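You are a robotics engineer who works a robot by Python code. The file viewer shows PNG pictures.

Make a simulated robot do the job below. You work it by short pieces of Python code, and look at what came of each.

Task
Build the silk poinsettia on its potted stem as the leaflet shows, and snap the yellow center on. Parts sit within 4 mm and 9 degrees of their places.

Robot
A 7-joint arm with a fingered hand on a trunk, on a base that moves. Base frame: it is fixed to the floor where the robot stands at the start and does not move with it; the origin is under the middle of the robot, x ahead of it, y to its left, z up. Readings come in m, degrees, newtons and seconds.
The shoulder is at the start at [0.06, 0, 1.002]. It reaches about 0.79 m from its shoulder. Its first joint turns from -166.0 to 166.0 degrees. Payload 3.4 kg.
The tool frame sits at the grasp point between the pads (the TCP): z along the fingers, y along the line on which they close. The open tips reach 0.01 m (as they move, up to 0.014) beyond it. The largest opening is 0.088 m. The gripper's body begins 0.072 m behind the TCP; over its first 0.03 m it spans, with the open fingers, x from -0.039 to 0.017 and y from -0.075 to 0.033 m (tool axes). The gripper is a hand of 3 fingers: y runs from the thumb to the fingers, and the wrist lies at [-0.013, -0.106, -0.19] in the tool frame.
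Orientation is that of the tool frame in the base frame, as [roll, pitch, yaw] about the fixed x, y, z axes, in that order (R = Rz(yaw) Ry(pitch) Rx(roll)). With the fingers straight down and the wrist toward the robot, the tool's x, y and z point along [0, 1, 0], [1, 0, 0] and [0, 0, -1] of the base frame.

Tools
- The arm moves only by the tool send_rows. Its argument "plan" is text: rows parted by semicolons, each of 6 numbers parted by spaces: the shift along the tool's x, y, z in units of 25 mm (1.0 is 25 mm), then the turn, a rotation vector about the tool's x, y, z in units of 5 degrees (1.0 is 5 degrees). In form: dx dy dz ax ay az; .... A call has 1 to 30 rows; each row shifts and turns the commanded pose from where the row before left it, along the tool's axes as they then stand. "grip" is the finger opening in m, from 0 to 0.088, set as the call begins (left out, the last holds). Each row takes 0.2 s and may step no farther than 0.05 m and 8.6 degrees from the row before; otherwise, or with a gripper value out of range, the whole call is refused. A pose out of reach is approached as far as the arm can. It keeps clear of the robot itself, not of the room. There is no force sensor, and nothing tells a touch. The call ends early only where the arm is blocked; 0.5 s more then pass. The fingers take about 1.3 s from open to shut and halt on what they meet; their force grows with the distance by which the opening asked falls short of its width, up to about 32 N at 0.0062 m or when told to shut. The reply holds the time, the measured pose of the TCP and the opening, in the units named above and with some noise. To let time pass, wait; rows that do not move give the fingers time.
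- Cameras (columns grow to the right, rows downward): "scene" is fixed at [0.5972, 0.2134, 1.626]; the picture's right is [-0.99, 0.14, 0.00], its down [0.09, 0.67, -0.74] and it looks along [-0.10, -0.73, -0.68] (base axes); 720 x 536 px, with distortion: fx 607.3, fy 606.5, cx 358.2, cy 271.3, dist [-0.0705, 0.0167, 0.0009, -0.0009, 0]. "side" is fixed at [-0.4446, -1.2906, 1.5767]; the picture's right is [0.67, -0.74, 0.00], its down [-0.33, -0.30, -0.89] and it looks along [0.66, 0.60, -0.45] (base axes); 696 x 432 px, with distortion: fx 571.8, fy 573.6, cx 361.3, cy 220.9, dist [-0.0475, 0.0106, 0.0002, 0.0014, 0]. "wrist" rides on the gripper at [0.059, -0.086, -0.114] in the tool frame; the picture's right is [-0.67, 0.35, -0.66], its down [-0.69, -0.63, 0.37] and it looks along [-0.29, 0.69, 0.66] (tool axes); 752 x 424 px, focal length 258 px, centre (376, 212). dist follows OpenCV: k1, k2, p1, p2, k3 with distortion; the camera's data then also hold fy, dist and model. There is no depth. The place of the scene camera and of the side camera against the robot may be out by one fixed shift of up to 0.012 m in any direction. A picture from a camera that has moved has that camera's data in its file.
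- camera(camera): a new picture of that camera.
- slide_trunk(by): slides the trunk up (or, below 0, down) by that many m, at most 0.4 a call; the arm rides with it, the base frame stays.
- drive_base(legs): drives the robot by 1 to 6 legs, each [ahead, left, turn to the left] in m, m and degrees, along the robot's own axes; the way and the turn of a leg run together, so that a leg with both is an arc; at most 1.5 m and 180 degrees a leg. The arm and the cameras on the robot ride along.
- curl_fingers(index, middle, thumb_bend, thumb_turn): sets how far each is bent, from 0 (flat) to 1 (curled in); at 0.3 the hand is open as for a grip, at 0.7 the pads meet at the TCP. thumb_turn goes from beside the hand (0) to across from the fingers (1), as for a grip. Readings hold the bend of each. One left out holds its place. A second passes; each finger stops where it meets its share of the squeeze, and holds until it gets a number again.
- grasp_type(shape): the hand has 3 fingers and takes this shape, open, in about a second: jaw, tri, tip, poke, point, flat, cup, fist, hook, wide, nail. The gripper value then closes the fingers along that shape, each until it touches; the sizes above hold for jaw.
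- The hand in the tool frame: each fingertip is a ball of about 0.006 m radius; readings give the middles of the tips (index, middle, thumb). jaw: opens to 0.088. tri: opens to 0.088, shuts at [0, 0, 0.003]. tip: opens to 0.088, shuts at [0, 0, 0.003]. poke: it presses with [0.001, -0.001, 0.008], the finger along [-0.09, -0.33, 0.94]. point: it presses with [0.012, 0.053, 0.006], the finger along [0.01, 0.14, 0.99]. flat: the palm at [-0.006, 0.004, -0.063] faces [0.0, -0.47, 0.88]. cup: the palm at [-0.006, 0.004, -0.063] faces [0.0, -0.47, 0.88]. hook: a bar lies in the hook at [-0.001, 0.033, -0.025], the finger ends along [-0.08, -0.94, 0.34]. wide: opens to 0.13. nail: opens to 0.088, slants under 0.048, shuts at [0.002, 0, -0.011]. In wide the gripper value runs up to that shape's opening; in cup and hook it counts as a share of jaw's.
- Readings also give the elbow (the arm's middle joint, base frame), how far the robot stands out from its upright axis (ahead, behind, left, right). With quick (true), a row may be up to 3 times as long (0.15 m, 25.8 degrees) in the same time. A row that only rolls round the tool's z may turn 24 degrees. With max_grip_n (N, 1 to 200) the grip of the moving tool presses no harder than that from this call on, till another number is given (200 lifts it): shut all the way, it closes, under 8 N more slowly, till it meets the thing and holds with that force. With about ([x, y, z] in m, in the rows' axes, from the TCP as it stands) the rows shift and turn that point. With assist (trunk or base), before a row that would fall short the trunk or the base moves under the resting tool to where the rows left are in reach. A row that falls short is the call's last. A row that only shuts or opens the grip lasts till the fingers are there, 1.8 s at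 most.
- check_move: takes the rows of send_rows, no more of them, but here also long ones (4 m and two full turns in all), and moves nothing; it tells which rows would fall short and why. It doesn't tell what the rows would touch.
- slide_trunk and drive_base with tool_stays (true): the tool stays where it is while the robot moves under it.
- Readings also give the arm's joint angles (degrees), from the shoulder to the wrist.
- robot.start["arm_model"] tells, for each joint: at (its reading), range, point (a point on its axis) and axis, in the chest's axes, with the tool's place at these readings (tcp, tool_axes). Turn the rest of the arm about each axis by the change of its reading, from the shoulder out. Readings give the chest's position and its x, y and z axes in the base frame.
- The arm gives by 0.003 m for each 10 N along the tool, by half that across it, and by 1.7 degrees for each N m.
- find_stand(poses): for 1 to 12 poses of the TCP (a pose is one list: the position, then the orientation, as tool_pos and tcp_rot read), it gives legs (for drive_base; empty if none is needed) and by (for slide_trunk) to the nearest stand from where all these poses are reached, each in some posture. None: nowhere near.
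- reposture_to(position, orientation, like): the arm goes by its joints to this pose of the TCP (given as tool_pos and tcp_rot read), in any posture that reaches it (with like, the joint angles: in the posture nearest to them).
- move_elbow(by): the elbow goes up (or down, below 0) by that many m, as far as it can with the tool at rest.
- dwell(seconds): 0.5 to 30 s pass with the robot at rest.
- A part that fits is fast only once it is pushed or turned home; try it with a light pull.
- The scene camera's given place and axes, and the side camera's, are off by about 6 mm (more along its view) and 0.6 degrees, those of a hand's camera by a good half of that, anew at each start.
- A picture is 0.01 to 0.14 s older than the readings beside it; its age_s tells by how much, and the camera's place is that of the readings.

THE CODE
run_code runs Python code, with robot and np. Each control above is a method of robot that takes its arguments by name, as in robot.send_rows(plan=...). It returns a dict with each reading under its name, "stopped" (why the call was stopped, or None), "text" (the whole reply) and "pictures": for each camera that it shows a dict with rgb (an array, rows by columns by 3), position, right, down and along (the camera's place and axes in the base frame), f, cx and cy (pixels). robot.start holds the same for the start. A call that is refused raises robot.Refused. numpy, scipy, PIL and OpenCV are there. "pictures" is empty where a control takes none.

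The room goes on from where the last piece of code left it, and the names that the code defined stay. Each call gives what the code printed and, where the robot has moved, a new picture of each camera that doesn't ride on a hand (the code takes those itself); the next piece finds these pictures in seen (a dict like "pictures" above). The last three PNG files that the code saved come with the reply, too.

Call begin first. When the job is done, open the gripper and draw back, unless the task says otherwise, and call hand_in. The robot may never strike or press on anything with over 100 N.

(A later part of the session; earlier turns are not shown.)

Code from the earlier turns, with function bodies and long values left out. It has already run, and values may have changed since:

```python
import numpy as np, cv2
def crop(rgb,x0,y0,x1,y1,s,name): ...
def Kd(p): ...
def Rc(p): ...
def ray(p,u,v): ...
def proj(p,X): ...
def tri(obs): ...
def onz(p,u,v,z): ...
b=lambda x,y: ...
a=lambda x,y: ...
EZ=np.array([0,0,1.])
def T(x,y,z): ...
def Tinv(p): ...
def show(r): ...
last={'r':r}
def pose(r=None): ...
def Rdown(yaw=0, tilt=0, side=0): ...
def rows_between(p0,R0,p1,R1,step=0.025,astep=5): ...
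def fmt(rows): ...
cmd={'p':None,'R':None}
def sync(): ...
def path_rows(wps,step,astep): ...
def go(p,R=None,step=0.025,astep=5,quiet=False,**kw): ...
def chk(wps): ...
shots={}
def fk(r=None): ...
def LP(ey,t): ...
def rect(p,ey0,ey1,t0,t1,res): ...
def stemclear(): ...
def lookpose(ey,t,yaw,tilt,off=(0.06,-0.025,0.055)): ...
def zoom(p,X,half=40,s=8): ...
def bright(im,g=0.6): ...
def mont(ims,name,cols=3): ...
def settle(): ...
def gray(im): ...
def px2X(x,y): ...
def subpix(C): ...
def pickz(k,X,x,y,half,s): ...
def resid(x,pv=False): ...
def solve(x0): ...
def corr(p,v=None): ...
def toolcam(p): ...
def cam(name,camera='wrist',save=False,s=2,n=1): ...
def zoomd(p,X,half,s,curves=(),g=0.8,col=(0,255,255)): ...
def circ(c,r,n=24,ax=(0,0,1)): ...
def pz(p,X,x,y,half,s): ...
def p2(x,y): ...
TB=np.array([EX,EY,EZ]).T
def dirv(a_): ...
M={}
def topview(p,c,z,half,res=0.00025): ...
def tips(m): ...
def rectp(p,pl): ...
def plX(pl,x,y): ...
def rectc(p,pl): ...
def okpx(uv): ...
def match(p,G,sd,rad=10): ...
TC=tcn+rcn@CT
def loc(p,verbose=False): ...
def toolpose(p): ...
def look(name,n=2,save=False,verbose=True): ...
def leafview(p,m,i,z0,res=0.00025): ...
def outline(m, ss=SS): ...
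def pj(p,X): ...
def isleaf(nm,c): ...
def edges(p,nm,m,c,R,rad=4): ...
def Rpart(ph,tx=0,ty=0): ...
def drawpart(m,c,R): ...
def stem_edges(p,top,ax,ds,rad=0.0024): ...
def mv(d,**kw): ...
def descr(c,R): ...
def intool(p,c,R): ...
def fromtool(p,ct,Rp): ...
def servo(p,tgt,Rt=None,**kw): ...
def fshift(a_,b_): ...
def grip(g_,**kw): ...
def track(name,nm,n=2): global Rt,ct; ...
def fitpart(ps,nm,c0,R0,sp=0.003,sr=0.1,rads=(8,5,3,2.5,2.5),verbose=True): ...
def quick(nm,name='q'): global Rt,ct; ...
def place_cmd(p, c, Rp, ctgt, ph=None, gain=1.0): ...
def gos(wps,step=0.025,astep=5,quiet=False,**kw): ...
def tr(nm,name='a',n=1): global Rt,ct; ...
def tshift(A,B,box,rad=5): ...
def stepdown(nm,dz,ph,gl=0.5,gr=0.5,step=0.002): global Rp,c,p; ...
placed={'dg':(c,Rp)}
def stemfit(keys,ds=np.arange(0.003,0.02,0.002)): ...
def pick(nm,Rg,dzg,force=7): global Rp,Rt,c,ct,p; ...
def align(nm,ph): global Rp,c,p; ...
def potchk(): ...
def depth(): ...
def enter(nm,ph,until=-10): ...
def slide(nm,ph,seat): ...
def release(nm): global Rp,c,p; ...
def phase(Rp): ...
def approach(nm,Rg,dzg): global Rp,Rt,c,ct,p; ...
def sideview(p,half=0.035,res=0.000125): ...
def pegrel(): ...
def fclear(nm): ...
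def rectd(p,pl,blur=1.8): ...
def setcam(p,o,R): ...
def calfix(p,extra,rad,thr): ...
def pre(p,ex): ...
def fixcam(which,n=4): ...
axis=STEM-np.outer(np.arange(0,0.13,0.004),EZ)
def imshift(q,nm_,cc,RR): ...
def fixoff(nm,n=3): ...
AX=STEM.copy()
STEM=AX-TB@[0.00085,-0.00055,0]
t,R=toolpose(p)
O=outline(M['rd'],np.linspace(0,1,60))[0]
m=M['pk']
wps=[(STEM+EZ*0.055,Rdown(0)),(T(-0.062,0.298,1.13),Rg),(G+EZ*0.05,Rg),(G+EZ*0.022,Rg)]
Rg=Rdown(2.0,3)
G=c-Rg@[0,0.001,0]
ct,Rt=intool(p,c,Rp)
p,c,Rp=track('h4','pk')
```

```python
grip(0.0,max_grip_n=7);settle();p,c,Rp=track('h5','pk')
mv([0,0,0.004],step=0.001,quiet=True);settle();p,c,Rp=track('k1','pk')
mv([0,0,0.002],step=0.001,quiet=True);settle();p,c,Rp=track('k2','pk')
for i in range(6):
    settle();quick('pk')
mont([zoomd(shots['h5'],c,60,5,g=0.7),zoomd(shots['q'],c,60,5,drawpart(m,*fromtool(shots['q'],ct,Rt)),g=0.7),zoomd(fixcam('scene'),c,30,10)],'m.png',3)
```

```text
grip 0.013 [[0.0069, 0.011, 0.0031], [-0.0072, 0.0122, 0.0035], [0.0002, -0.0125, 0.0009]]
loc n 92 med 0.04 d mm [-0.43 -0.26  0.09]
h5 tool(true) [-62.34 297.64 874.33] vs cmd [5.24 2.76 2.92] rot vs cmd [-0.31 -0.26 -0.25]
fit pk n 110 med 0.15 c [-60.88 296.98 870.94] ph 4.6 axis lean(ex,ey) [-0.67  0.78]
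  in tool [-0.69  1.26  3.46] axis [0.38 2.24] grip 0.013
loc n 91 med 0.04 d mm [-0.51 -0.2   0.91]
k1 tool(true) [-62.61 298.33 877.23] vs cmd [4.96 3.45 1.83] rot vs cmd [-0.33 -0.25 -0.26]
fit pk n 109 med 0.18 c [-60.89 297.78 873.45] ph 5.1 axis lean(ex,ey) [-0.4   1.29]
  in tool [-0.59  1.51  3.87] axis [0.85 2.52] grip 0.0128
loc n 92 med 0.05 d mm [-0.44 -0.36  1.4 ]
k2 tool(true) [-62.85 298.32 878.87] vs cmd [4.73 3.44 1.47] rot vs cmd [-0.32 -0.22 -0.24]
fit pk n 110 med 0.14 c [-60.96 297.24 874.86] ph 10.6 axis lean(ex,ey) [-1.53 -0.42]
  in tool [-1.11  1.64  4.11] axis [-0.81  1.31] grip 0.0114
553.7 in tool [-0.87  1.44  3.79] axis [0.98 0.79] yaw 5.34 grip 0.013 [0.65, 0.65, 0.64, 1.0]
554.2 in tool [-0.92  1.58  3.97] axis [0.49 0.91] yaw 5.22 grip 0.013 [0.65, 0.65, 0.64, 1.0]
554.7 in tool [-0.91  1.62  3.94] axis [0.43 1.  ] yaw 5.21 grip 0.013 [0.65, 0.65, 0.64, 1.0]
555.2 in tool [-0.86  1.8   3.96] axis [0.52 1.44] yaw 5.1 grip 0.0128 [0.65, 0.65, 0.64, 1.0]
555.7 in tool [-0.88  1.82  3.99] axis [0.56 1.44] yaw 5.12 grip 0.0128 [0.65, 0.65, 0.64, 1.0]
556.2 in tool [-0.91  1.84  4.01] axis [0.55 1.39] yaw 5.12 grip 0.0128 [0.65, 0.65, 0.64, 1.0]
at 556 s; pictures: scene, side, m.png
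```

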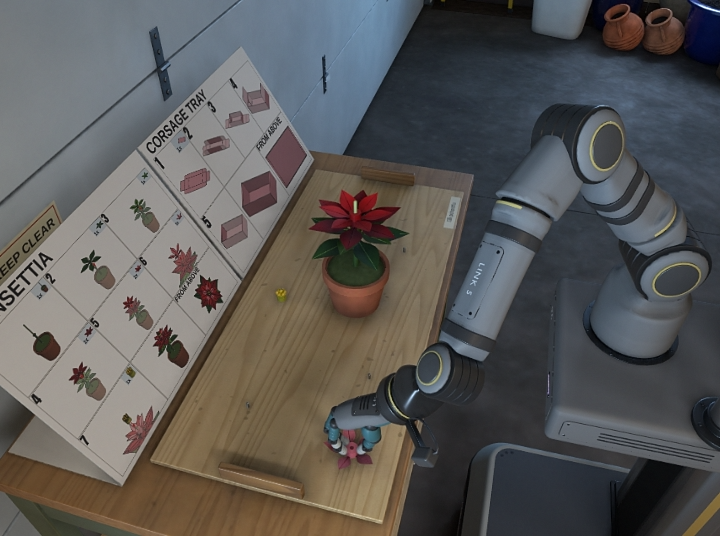

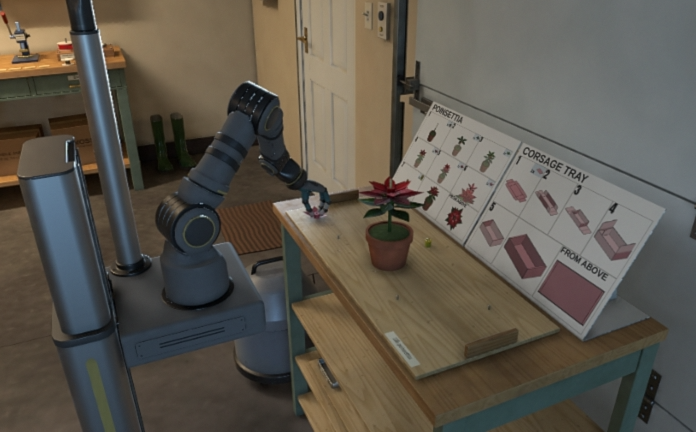

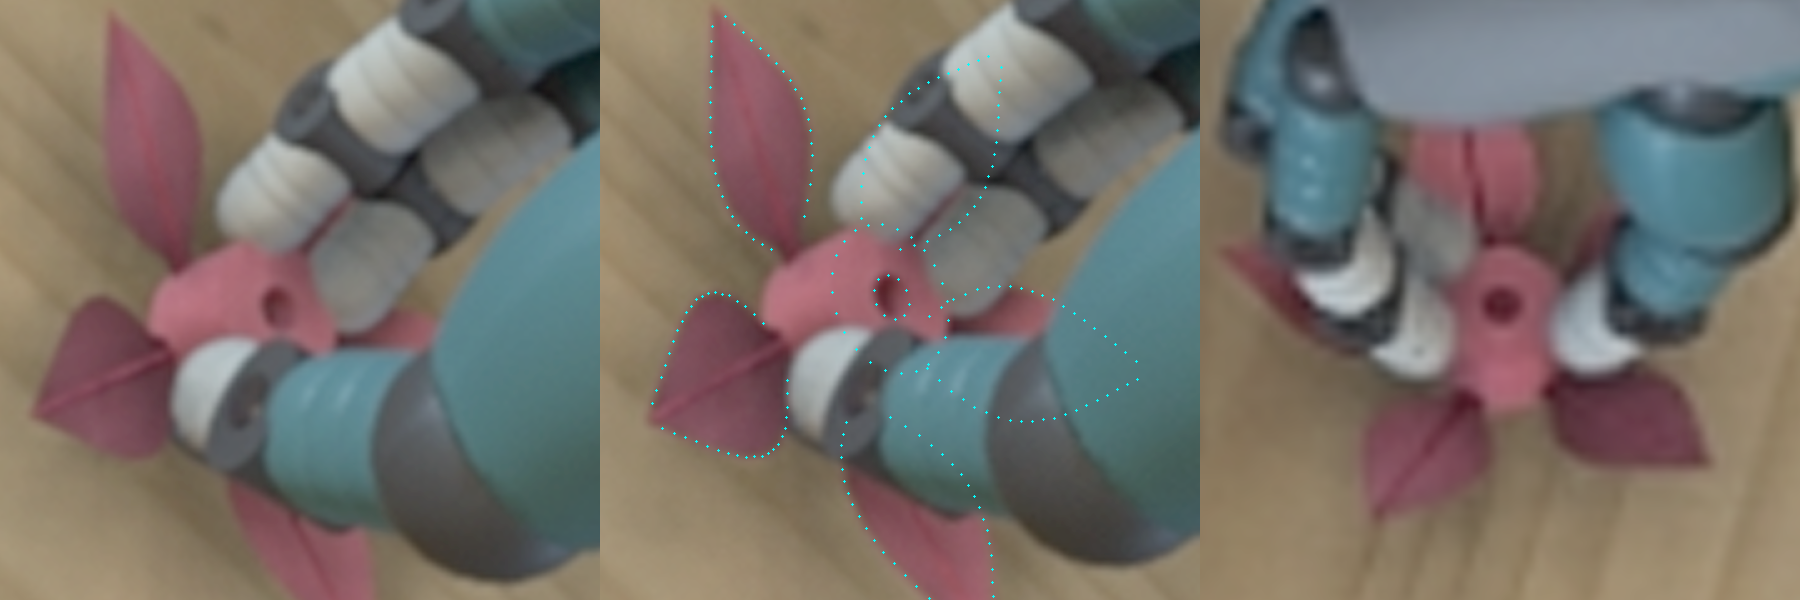

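```python
mv([0,0,0.0035],step=0.001,quiet=True);settle();p,c,Rp=track('k2','pk')
for i in range(12):
    last['r']=robot.dwell(seconds=1.3);quick('pk')
```

```text
loc n 90 med 0.05 d mm [ 0.39 -0.53  0.09]
k2 tool(true) [-62.86 297.52 882.48] vs cmd [4.72 2.64 1.58] rot vs cmd [-0.34 -0.23 -0.25]
fit pk n 110 med 0.15 c [-60.49 296.8  878.4 ] ph 7.9 axis lean(ex,ey) [ 0.07 -0.15]
  in tool [-0.78  2.14  4.2 ] axis [-0.62  2.92] grip 0.0129
559.1 in tool [-0.59  2.29  4.25] axis [-1.49  3.88] yaw 6.47 grip 0.0127 [0.65, 0.64, 0.64, 1.0]
560.4 in tool [-0.25  1.87  4.43] axis [-0.65  3.83] yaw 3.93 grip 0.0117 [0.64, 0.65, 0.64, 1.0]
561.7 in tool [-0.24  1.89  4.45] axis [-0.68  3.78] yaw 3.98 grip 0.0117 [0.65, 0.65, 0.64, 1.0]
563.0 in tool [-0.75  1.7   4.31] axis [-0.63  3.31] yaw 6.27 grip 0.0127 [0.65, 0.65, 0.64, 1.0]
564.3 in tool [-0.8   1.82  4.41] axis [-0.53  3.31] yaw 6.28 grip 0.0128 [0.65, 0.65, 0.64, 1.0]
565.6 in tool [-0.78  1.86  4.45] axis [-0.64  3.23] yaw 6.37 grip 0.0128 [0.65, 0.65, 0.64, 1.0]
566.9 in tool [-0.79  1.82  4.42] axis [-0.59  3.37] yaw 6.31 grip 0.0128 [0.65, 0.65, 0.64, 1.0]
568.2 in tool [-0.57  1.65  4.55] axis [0.14 2.5 ] yaw 3.27 grip 0.0116 [0.64, 0.65, 0.65, 1.0]
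569.5 in tool [-1.05  1.54  4.34] axis [-1.7  1.7] yaw 5.44 grip 0.0116 [0.65, 0.65, 0.65, 1.0]
570.8 in tool [-1.05  1.92  4.27] axis [-1.8   2.75] yaw 5.34 grip 0.0123 [0.65, 0.65, 0.64, 1.0]
572.1 in tool [-1.06  1.96  4.32] axis [-1.74  2.68] yaw 5.35 grip 0.0123 [0.65, 0.65, 0.64, 1.0]
573.4 in tool [-1.07  1.94  4.29] axis [-1.72  2.76] yaw 5.33 grip 0.0123 [0.65, 0.65, 0.64, 1.0]
at 573 s; pictures: scene, side
```

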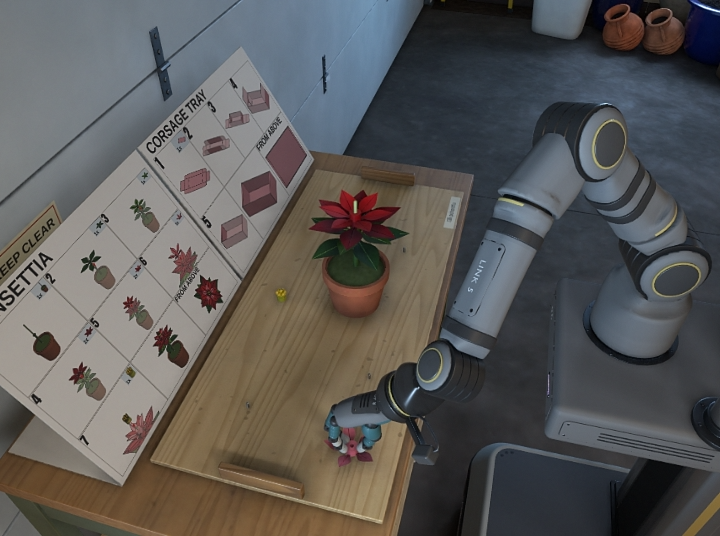

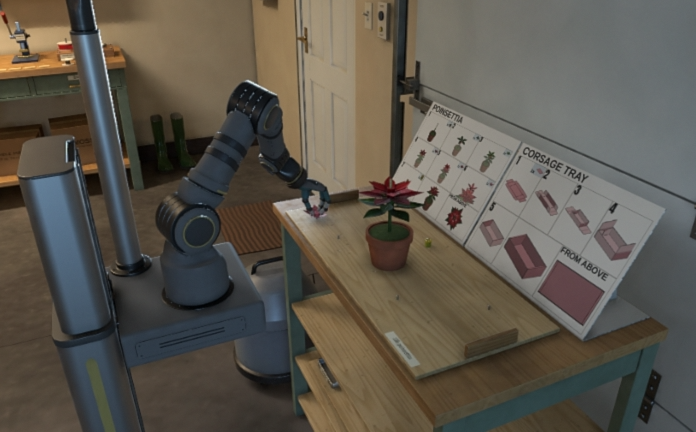

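```python
mv([0,0,0.010],step=0.002,quiet=True);settle();quick('pk')
mv([0,-0.03,0.01],step=0.008,quiet=True);settle();quick('pk')
assert ct[2]<0.0049 and abs(Rt[0,2])<0.12 and abs(Rt[1,2])<0.14
p=look('k3');c,Rp=fromtool(p,ct,Rt);Rn=Rpart(-30)@Rp.T@cmd['R']
wps=[(T(-0.05,0.20,0.96),None),(T(-0.04,0.18,1.115),Rn),(AX+EZ*0.04-TB@[0.002,0.002,0],Rn)]
chk(wps)
go(*wps[0],step=0.012);quick('pk');go(*wps[1],step=0.014,astep=3);quick('pk');go(*wps[2],step=0.014);settle()
STEM=AX+TB@[0.0002,-0.0003,0]
align('pk',-30)
sc=fixcam('scene');sd=fixcam('side');fixoff('pk')
mont([zoomd(p,c,60,5,drawpart(M['pk'],c,Rp),g=0.7),zoomd(sc,c,30,10,drawpart(M['pk'],c,Rp)+[axis]),zoomd(sd,c,30,10,drawpart(M['pk'],c,Rp)+[axis])],'m.png',3)
```

```text
575.3 in tool [-1.16  2.1   4.57] axis [-1.95  2.61] yaw 5.48 grip 0.0123 [0.65, 0.65, 0.64, 1.0]
577.2 in tool [-1.67  1.52  4.4 ] axis [-0.56  1.95] yaw 6.94 grip 0.0138 [0.66, 0.65, 0.64, 1.0]
loc n 91 med 0.04 d mm [-2.01 -0.37 -0.17]
k3 tool(true) [-62.7  267.79 903.14] vs cmd [4.88 2.91 2.23] rot vs cmd [-0.33 -0.24 -0.26]
every row is in reach
fingertips at the last pose, as now bent (base frame): [[0.519, -0.543, 1.118], [0.507, -0.551, 1.118], [0.5, -0.527, 1.118]]
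at [-0.0463  0.2009  0.9628] err mm [3.7 0.9 2.8] grip 0.0137 j [7.0, 13.2, 43.6, 119.5, -66.2, 31.6, 84.0]
579.5 in tool [-1.43  1.83  4.74] axis [-1.72  1.91] yaw 4.24 grip 0.0137 [0.65, 0.65, 0.64, 1.0]
at [-0.0363  0.1811  1.1187] err mm [3.7 1.1 3.7] grip 0.0118 j [2.3, 14.2, 47.5, 88.4, -50.1, 79.6, 89.6]
582.9 in tool [-1.63  1.69  4.89] axis [-5.14  2.18] yaw 6.74 grip 0.0118 [0.66, 0.65, 0.64, 1.0]
at [0.0137 0.0021 1.1203] err mm [2.9 0.7 3.8] grip 0.0126 j [22.9, 4.7, 34.5, 95.7, -37.1, 57.8, 62.1]
t 586.7 bottom-stem [ 0.44 -0.08 25.55] ph -31.8 lean [-2.3 -6.4] | in tool [-1.33  1.76  4.83] [-6.6  4.1] | vs cmd [1.4 2.4 3.2] 0.0124
t 588.4 bottom-stem [-0.79  1.39 13.8 ] ph -29.4 lean [-0.1 -1.3] | in tool [-1.14  1.2   4.21] [-7.6  4.5] | vs cmd [0.9 2.9 3.5] 0.0116
t 590.0 bottom-stem [ 0.06 -0.39  5.69] ph -29.5 lean [-0.1 -0.1] | in tool [-1.39  1.6   4.7 ] [-8.   4.4] | vs cmd [0.8 3.1 3.6] 0.0116
t 591.2 bottom-stem [-0.36 -0.29  2.57] ph -30.0 lean [-0.2 -0.1] | in tool [-1.51  1.77  4.96] [-8.1  4.3] | vs cmd [0.3 3.  3.4] 0.0116
   fixed cams: correction [-1.85  1.56  1.06] -> bottom vs axis [-2.01  0.97  3.62] [-0.13 -0.7  -2.79  0.55]
at 591 s; pictures: scene, side, m.png
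```

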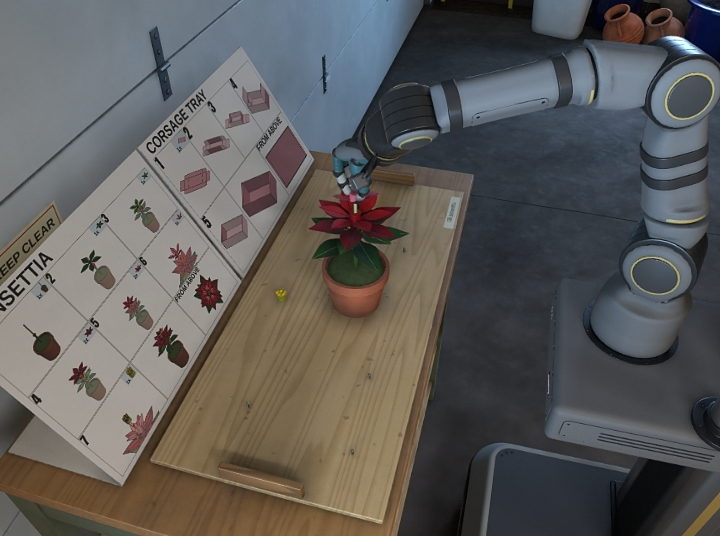

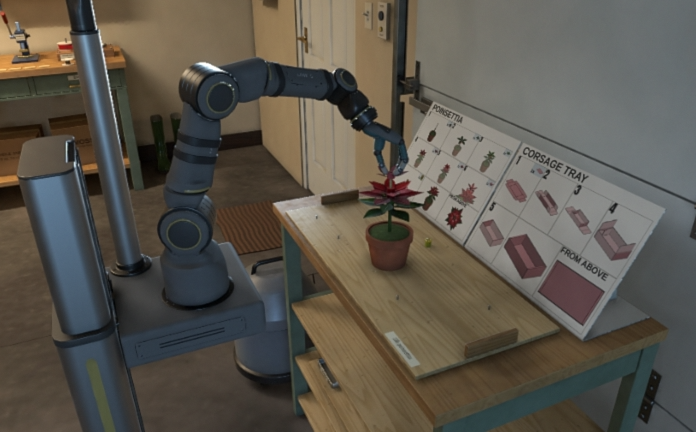

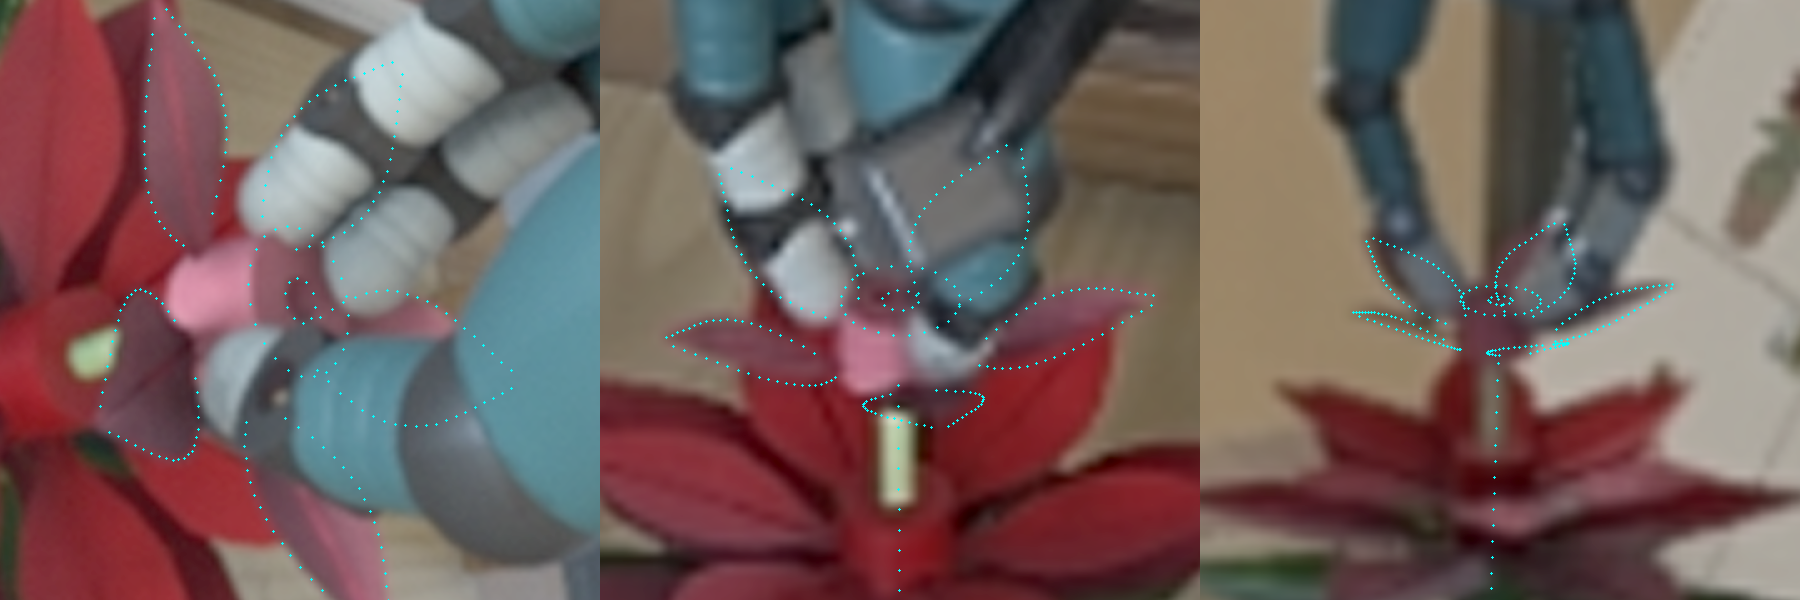

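```python
STEM=AX+TB@[0.0001,-0.0002,0]
stepdown('pk',0.0012,-30,gl=0.7,gr=0.6)
n=0
while depth()>-9 and n<9:
    n+=1;z0=ct[2];stepdown('pk',0.0015 if depth()>-4 else 0.003,-30,gl=0.6)
    if ct[2]<z0-0.0012: print('pushed up');break
mont([zoomd(p,c,60,5,drawpart(M['pk'],c,Rp),g=0.7),zoomd(fixcam('scene'),c,30,10),zoomd(fixcam('side'),c,30,10)],'m.png',3)
```

```text
t 592.6 bottom-stem [ 0.86  1.47 -0.73] ph -28.8 lean [ -3.5 -11.4] | in tool [-2.26  2.5   7.07] [-18.9   7.7] | vs cmd [0.3 3.4 3. ] 0.0117
    pot px: body [0.01 0.   1.  ] side [-0.01 -0.02  1.  ]
t 594.5 bottom-stem [ 0.75  0.41 -1.78] ph -28.4 lean [-1.1 -5.3] | in tool [-2.36  2.71  7.16] [-18.1   8. ] | vs cmd [0.7 3.4 3.6] 0.0089
    pot px: body [-0. -0.  1.] side [-0.01 -0.02  1.  ]
t 596.0 bottom-stem [  1.44 -26.6  -24.15] ph -41.1 lean [ 1.7 -1.9] | in tool [-16.48  17.4   33.68] [-16.1   9.1] | vs cmd [0.7 3.6 2.6] 0.0098
    pot px: body [-0.03  0.05  1.  ] side [-0.02 -0.06  1.  ]
at 596 s; pictures: scene, side, m.png
```

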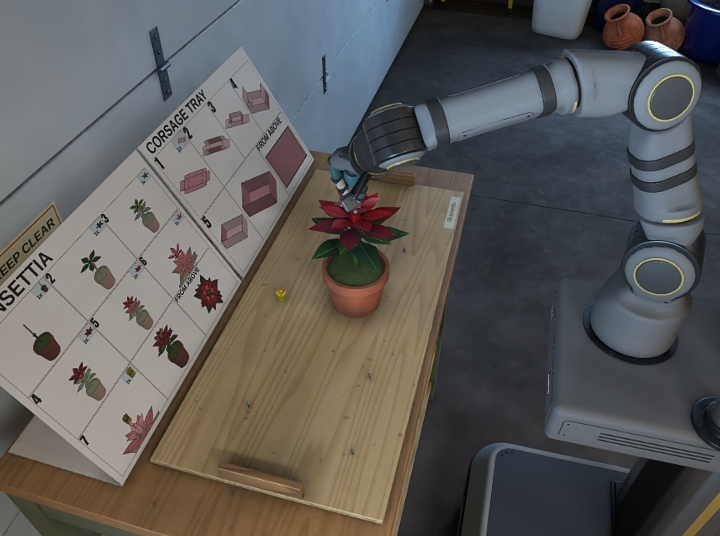

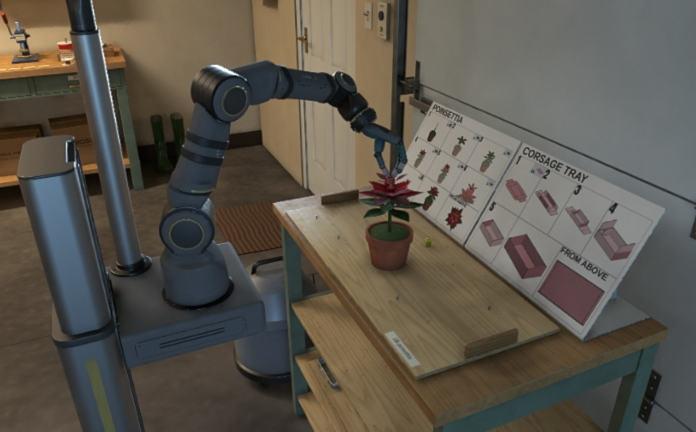

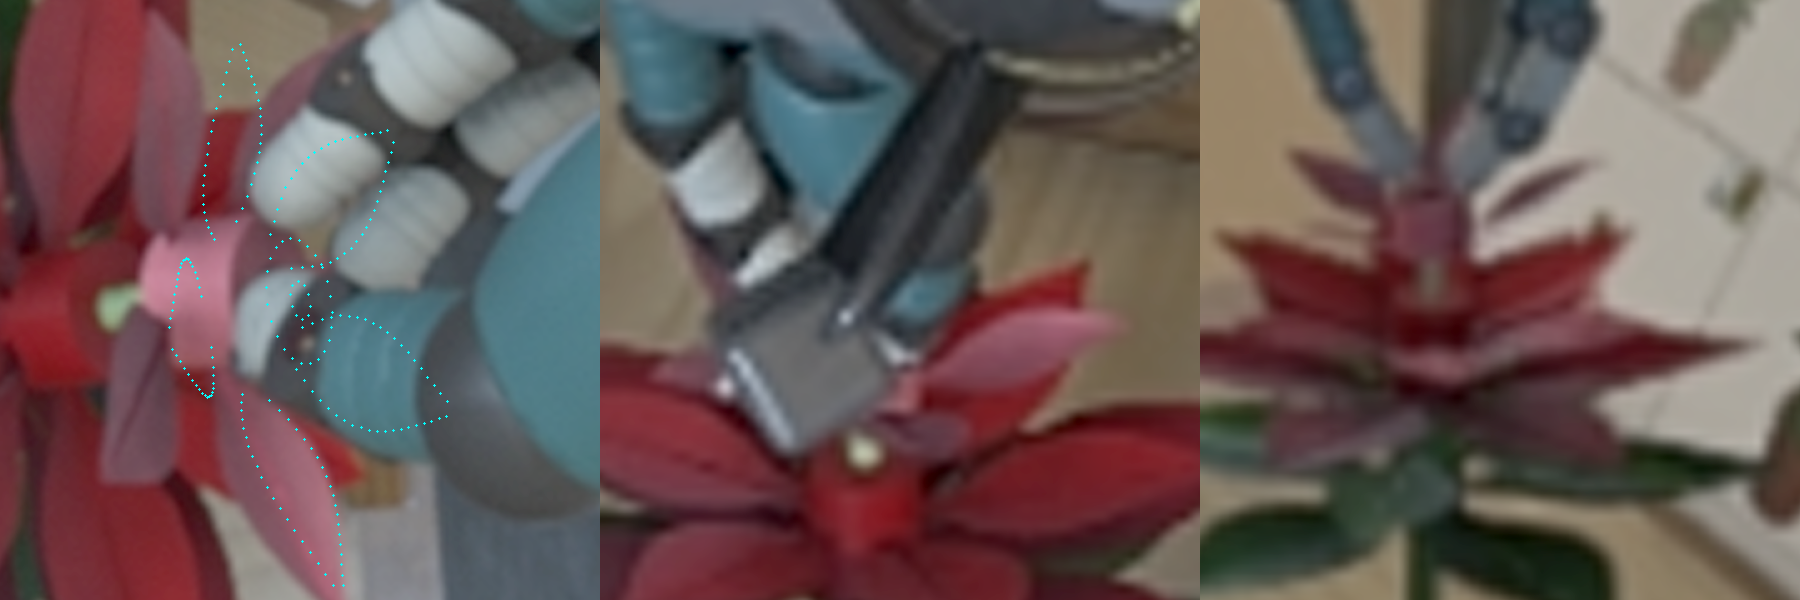

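```python
p=look('a',n=3);print(last['r']['fingertips'],last['r']['grip_width'])
best=None
for dz in(0.001,0.004,0.007):
    for ph_ in(-30,-40):
        cc,RR=fitpart(p,'pk',AX+EZ*dz,Rpart(ph_),sp=0.001,rads=(8,6,4,2.5,2.5))
        i,u,n=edges(p,'pk',M['pk'],cc,RR,2);e=np.abs(((pj(p,cc+outline(M['pk'])[0][i]@RR.T)-u)*n).sum(1));sco=(e<0.5).sum()
        if best is None or sco>best[0]: best=(sco,cc,RR)
_,c,Rp=best;print(best[0],descr(c,Rp));ct,Rt=intool(p,c,Rp);print(ct*1000)
sc=fixcam('scene');sd=fixcam('side')
mont([zoomd(p,c,60,5,drawpart(M['pk'],c,Rp),g=0.7),zoomd(sc,c,30,10,drawpart(M['pk'],c,Rp)),zoomd(sd,c,30,10,drawpart(M['pk'],c,Rp))],'m.png',3)
```

```text
loc n 66 med 0.07 d mm [-0.09  1.09  0.63]
a tool(true) [  12.76    8.58 1091.01] vs cmd [0.73 3.66 2.58] rot vs cmd [ 0.14 -0.38 -0.23]
[[0.0072, 0.008, 0.0023], [-0.0067, 0.0101, 0.0029], [0.0005, -0.0082, 0.0015]] 0.0098
fit pk n 133 med 0.23 c [  11.77    4.6  1080.17] ph -21.9 axis lean(ex,ey) [-5.17  0.73]
fit pk n 92 med 0.59 c [  13.68    4.7  1080.93] ph -37.6 axis lean(ex,ey) [3.23 6.7 ]
fit pk n 133 med 0.24 c [  11.75    4.69 1080.25] ph -22.0 axis lean(ex,ey) [-5.14  0.72]
fit pk n 133 med 0.24 c [  11.75    4.68 1080.24] ph -22.0 axis lean(ex,ey) [-5.14  0.72]
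fit pk n 133 med 0.24 c [  11.77    4.71 1080.26] ph -22.0 axis lean(ex,ey) [-5.15  0.72]
fit pk n 78 med 0.54 c [  13.42   -5.51 1079.05] ph -47.9 axis lean(ex,ey) [2.27 0.85]
111 c [  11.77    4.71 1080.26] ph -22.0 axis lean(ex,ey) [-5.15  0.72]
[-0.6037  0.2107 11.4585]
at 596 s; pictures: m.png
```

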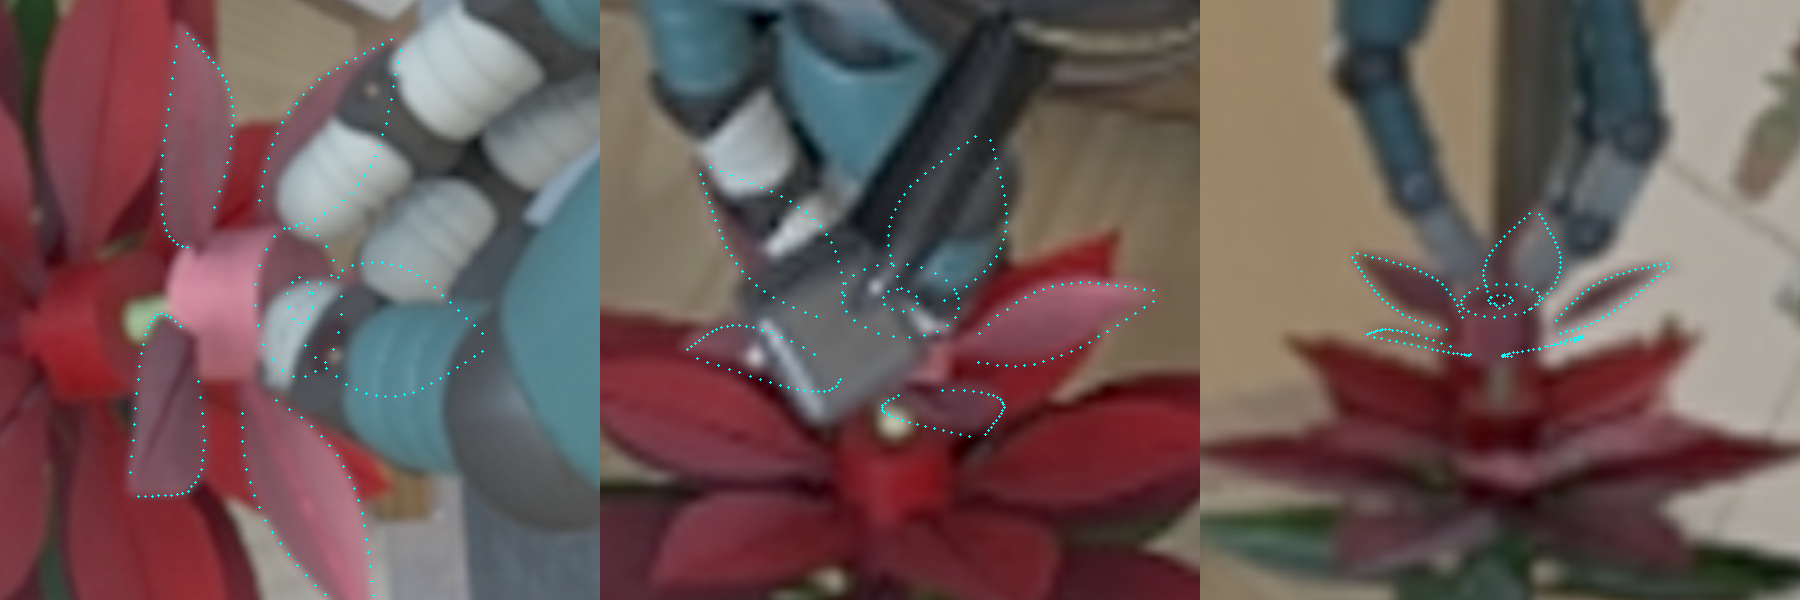

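```python
grip(0.02);settle();mv([0,0,0.008],step=0.002,quiet=True);settle()
def refit(p,nm,z,phs):
    best=None
    for dz in z:
        for ph_ in phs:
            cc,RR=fitpart(p,nm,np.r_[AX[:2],dz],Rpart(ph_),sp=0.001,sr=0.1,rads=(8,6,4,2.5,2.5),verbose=False)
            i,u,n=edges(p,nm,M[nm],cc,RR,2);e=np.abs(((pj(p,cc+outline(M[nm])[0][i]@RR.T)-u)*n).sum(1));sco=(e<0.5).sum()
            if best is None or sco>best[0]: best=(sco,cc,RR)
    print(nm,best[0],descr(*best[1:]));return best[1:]
p=look('a',n=3);c,Rp=refit(p,'pk',(1.0685,1.074,1.08),(-50,-40,-30,-20,-10,0))
sc=fixcam('scene');sd=fixcam('side')
mont([zoomd(p,c,60,5,drawpart(M['pk'],c,Rp),g=0.7),zoomd(sc,c,30,10,drawpart(M['pk'],c,Rp)),zoomd(sd,c,30,10,drawpart(M['pk'],c,Rp))],'m.png',3)
```

```text
grip 0.0207 [[0.0066, 0.0164, 0.0027], [-0.0075, 0.0162, 0.003], [-0.0002, -0.0178, 0.0025]]
loc n 66 med 0.08 d mm [ 0.48  0.46 -0.39]
a tool(true) [  12.52    7.6  1099.25] vs cmd [0.49 2.67 2.82] rot vs cmd [ 0.2  -0.35 -0.22]
pk 146 c [  12.28    5.71 1069.34] ph -19.7 axis lean(ex,ey) [-0.2   0.28]
at 600 s; pictures: scene, side, m.png
```

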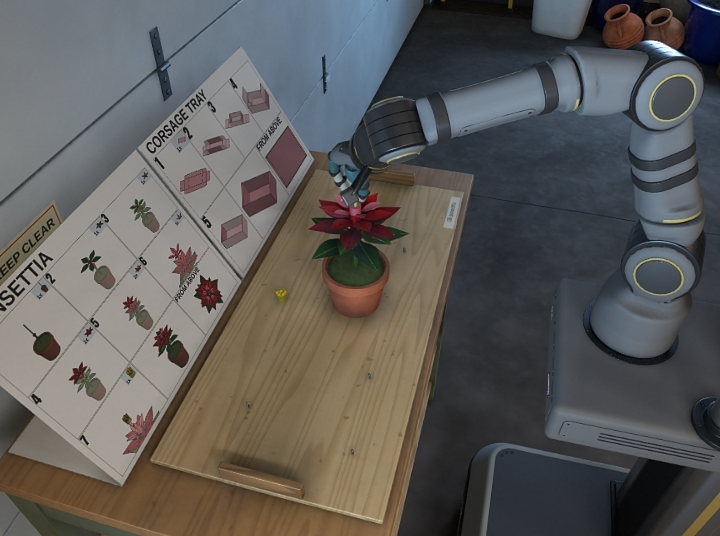

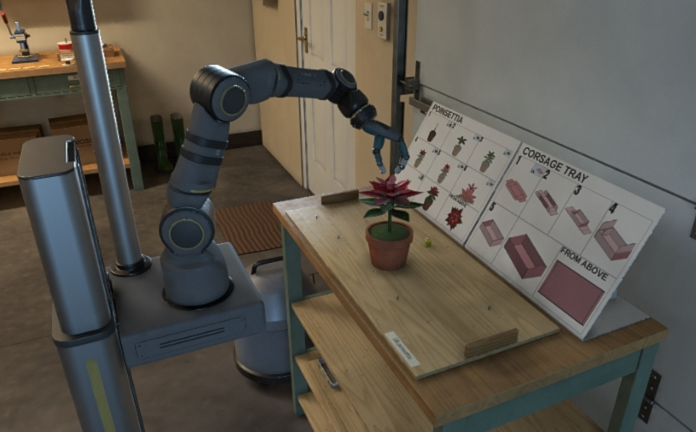

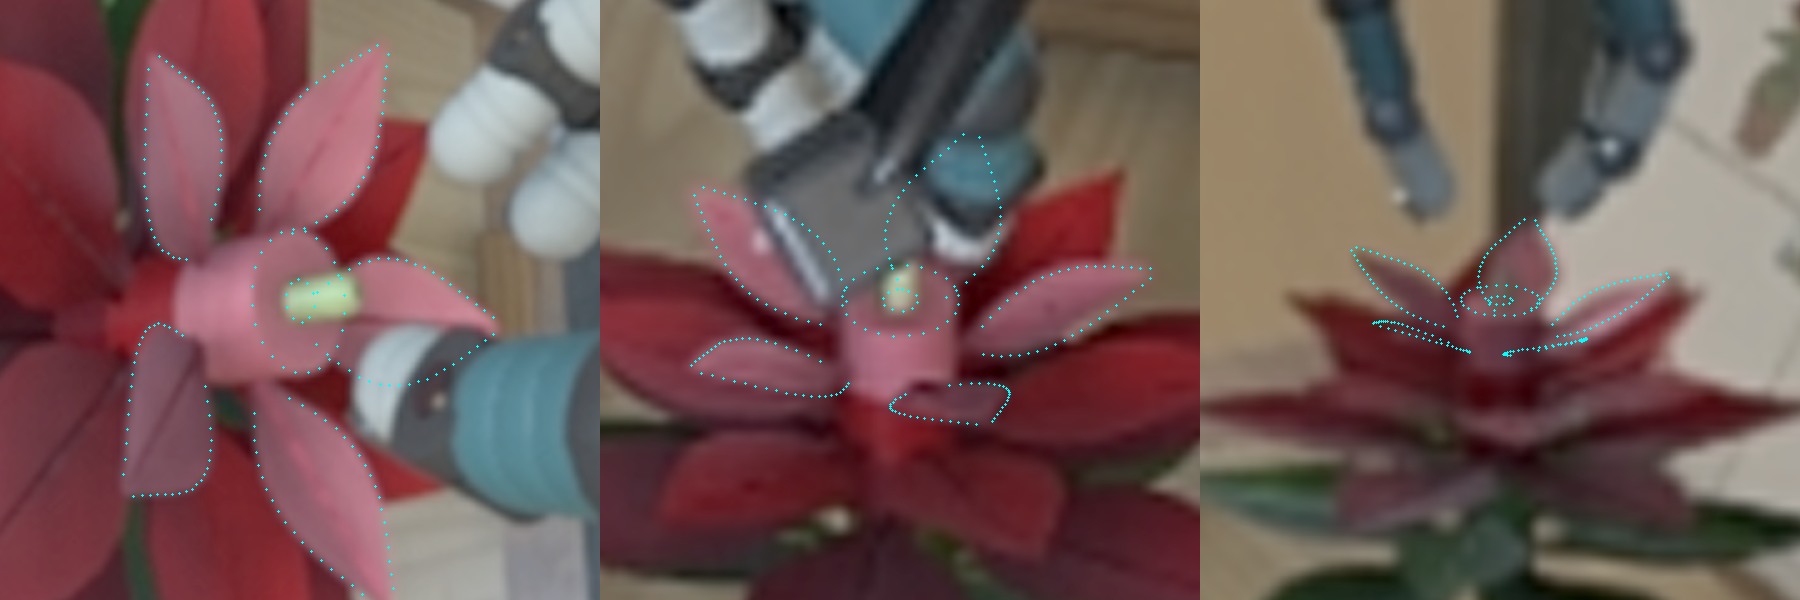

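```python
placed['pk']=(c,Rp)
mv([0,0,0.012],quiet=True);grip(0.08,max_grip_n=200)
Rn=Rdown(-25,10);TH_=np.array([0,-0.046,0.0025])
def thumbat(ang,r_,z): return np.r_[AX[:2],z]+dirv(np.radians(ang))*r_-Rn@TH_
go(thumbat(161,0.031,1.095)-TB@[0.001,0.002,0.003],Rn,step=0.006,astep=3);settle();p=look('n0')
servo(p,thumbat(161,0.031,1.08),Rn,step=0.003);p=look('n0');c,Rp=refit(p,'pk',(1.069,),(-20,))
servo(p,thumbat(161,0.031,1.068),Rn,step=0.002);p=look('n0');c,Rp=fitpart(p,'pk',c,Rp,sp=0.001)
def thumbrel():
    t,R=toolpose(p);d=Tinv(t+R@TH_)-Tinv(AX);return np.degrees(np.arctan2(d[1],d[0]))%360,np.hypot(d[0],d[1])*1000,(t+R@TH_)[2]*1000
print(thumbrel(),last['r']['fingertips'])
mont([zoomd(p,c,100,3,drawpart(M['pk'],c,Rp),g=0.7),zoomd(fixcam('scene'),c,43,7),zoomd(fixcam('side'),c,43,7)][:1],'m.png',1)
```

```text
grip 0.0795 [[0.0068, 0.0458, 0.0035], [-0.0071, 0.0458, 0.0017], [-0.0003, -0.0471, 0.0021]]
at [ 0.024  -0.0049  1.1082] err mm [0.9 2.6 5.8] grip 0.0795 j [23.7, -0.6, 30.8, 106.5, -39.0, 38.5, 56.1]
loc n 102 med 0.07 d mm [-2.05 -0.04 -0.29]
n0 tool(true) [  24.02   -4.72 1106.5 ] vs cmd [0.92 2.7  4.05] rot vs cmd [-0.08 -0.23 -0.25]
loc n 99 med 0.06 d mm [ 0.32  0.14 -0.05]
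n0 tool(true) [  23.65   -4.63 1089.69] vs cmd [0.47 3.49 3.29] rot vs cmd [-0.17 -0.49 -0.49]
pk 118 c [  12.44    4.93 1068.72] ph -19.6 axis lean(ex,ey) [-0.69  0.33]
loc n 95 med 0.06 d mm [-0.15  0.73  0.03]
n0 tool(true) [  24.21   -5.65 1078.87] vs cmd [0.58 3.26 3.71] rot vs cmd [ 0.01 -0.14 -0.69]
fit pk n 140 med 0.22 c [  12.52    4.97 1068.95] ph -19.6 axis lean(ex,ey) [-0.73  0.09]
(np.float64(161.02818473823788), np.float64(30.874246794763717), np.float64(1068.7262441422333)) [[0.0068, 0.0458, 0.0035], [-0.0071, 0.0458, 0.0017], [-0.0003, -0.0471, 0.0021]]
at 609 s; pictures: scene, side, m.png
```

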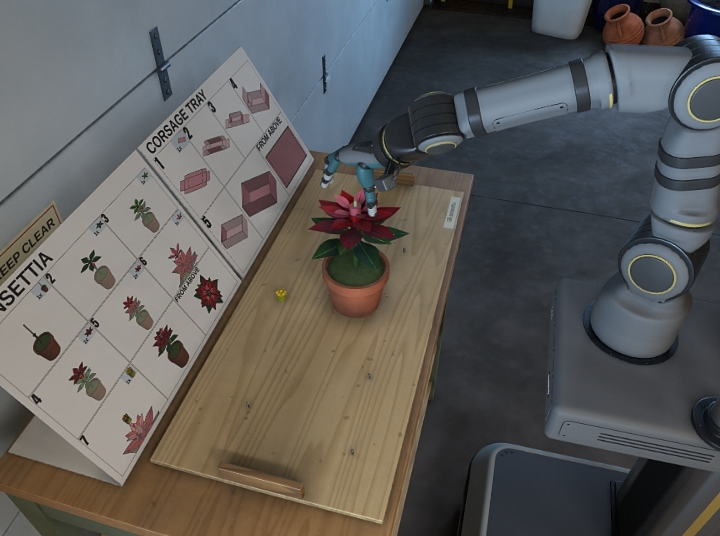

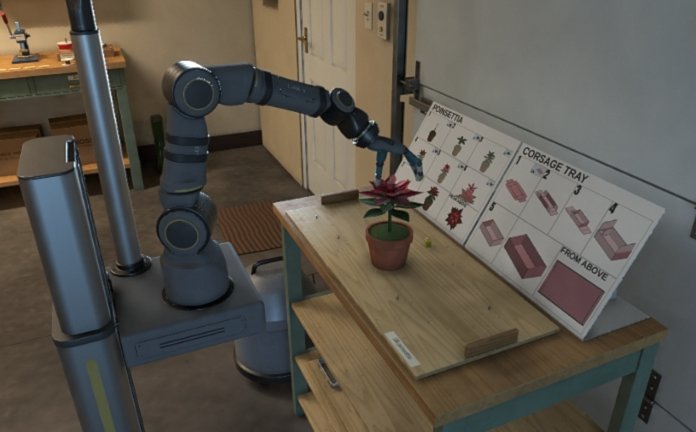

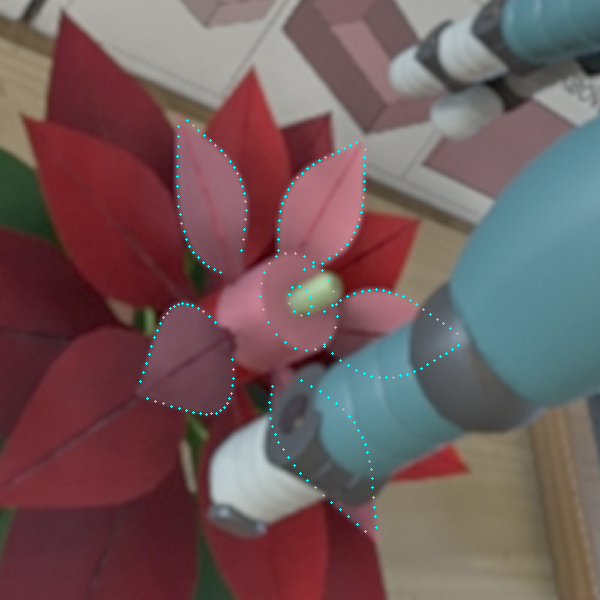

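```python
ang=161
for i in range(12):
    err=phase(Rp)+30.0
    if err<0.8: break
    ang=thumbrel()[0]-min(3,max(1.2,err*0.7))
    servo(p,thumbat(ang,0.031,1.0675),None,step=0.0007);p=look('n1',verbose=False);c,Rp=fitpart(p,'pk',c,Rp,sp=0.001);print(np.round(thumbrel(),1))
cr,Rr=fitpart(p,'rd',*placed['rd'],sp=0.001,rads=(3,2.5));potchk()
```

```text
fit pk n 138 med 0.23 c [  12.46    4.78 1068.78] ph -19.6 axis lean(ex,ey) [-0.66  0.2 ]
[ 158.1   30.5 1067.5]
fit pk n 139 med 0.21 c [  12.42    4.95 1069.04] ph -19.6 axis lean(ex,ey) [-0.63  0.15]
[ 156.3   31.8 1067.4]
fit pk n 134 med 0.23 c [  12.51    4.99 1068.85] ph -19.6 axis lean(ex,ey) [-0.69  0.23]
[ 152.6   31.6 1067.8]
fit pk n 138 med 0.24 c [  12.74    4.82 1068.66] ph -21.0 axis lean(ex,ey) [-0.68  0.53]
[ 148.9   30.8 1068.5]
fit pk n 138 med 0.23 c [  12.85    5.1  1069.01] ph -24.2 axis lean(ex,ey) [-0.57  0.42]
[ 145.5   31.5 1067.8]
fit pk n 134 med 0.27 c [  12.69    4.99 1069.22] ph -28.0 axis lean(ex,ey) [-0.28  0.45]
[ 142.3   30.7 1067.7]
fit pk n 136 med 0.29 c [  12.54    5.44 1069.55] ph -29.7 axis lean(ex,ey) [-0.02  0.36]
[ 140.1   30.9 1068.4]
fit rd n 148 med 0.29 c [  12.44    5.08 1056.49] ph 6.0 axis lean(ex,ey) [ 0.14 -0.02]
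    pot px: body [-0.04  0.04  1.  ] side [-0.02 -0.07  1.  ]
at 618 s; pictures: scene, side
```

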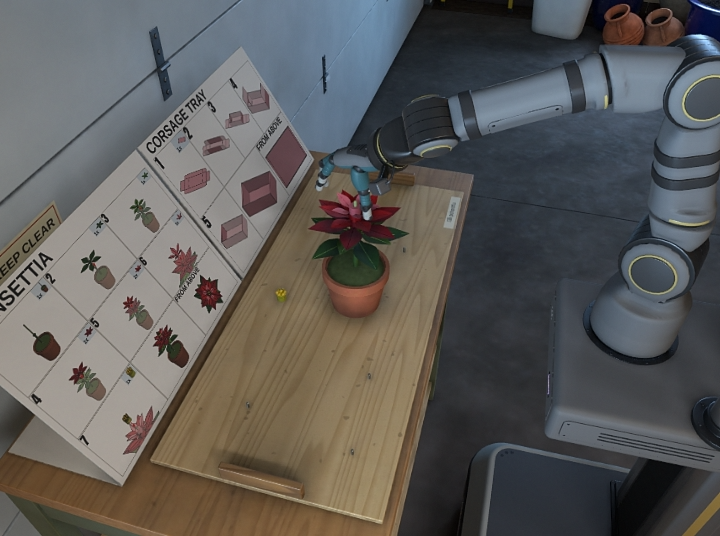

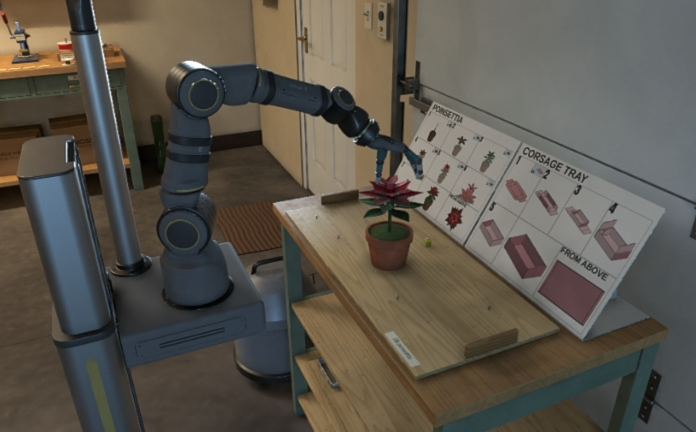

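```python
servo(p,thumbat(149,0.033,1.068),None,step=0.002);mv([0,0,0.04],step=0.006,quiet=True)
placed['pk']=(c,Rp);placed['rd']=(cr,Rr)
def overhead(name,yaw=0,h=0.17):
    R=Rdown(yaw,0);camtarget=np.r_[AX[:2],1.068+h]+R@[-0.0,-0.025,0]
    t=camtarget-R@TC;print(Tinv(t));go(t,R,step=0.015);settle();return look(name,n=3)
p=overhead('o1',0,0.16)
def fitall(ps):
    for nm,z in(('dg',1.0165),('lg',1.0295),('dr',1.0425),('rd',1.0555),('pk',1.0685)):
        placed[nm]=fitpart(ps,nm,np.r_[AX[:2],z],Rpart(phase(placed[nm][1])),sp=0.0004,sr=0.03,rads=(4,3,2.5))
fitall([p])
im=bright(topview(p,AX,1.045,0.1,0.00025),0.75)
mont([zoomd(p,AX-EZ*0.02,200,2,sum([drawpart(M[k],*placed[k])[:1] for k in placed],[]),g=0.7),im[:800,:800]],'m.png',2)
```

```text
[ 0.0728 -0.0565  1.1176]
at [ 0.0739 -0.0552  1.1225] err mm [1.  1.3 4.9] grip 0.0795 j [37.3, 17.9, 35.7, 80.7, -9.4, 47.5, -1.4]
loc n 97 med 0.06 d mm [-0.8  -0.07 -0.02]
o1 tool(true) [  73.72  -54.4  1121.07] vs cmd [0.87 2.13 3.45] rot vs cmd [ 0.02 -0.27 -0.56]
fit dg n 15 med 0.08 c [  12.95    3.46 1015.97] ph -17.0 axis lean(ex,ey) [ 1.18 -1.14]
fit lg n 9 med 0.06 c [  12.72    3.93 1029.36] ph 13.6 axis lean(ex,ey) [ 0.59 -1.61]
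fit dr n 98 med 0.23 c [  12.53    4.3  1042.48] ph 35.3 axis lean(ex,ey) [0.17 0.51]
fit rd n 154 med 0.27 c [  12.77    4.05 1056.79] ph 6.0 axis lean(ex,ey) [ 0.18 -0.88]
fit pk n 200 med 0.17 c [  12.92    4.38 1069.69] ph -29.7 axis lean(ex,ey) [-0.17  0.04]
at 624 s; pictures: scene, side, m.png
```

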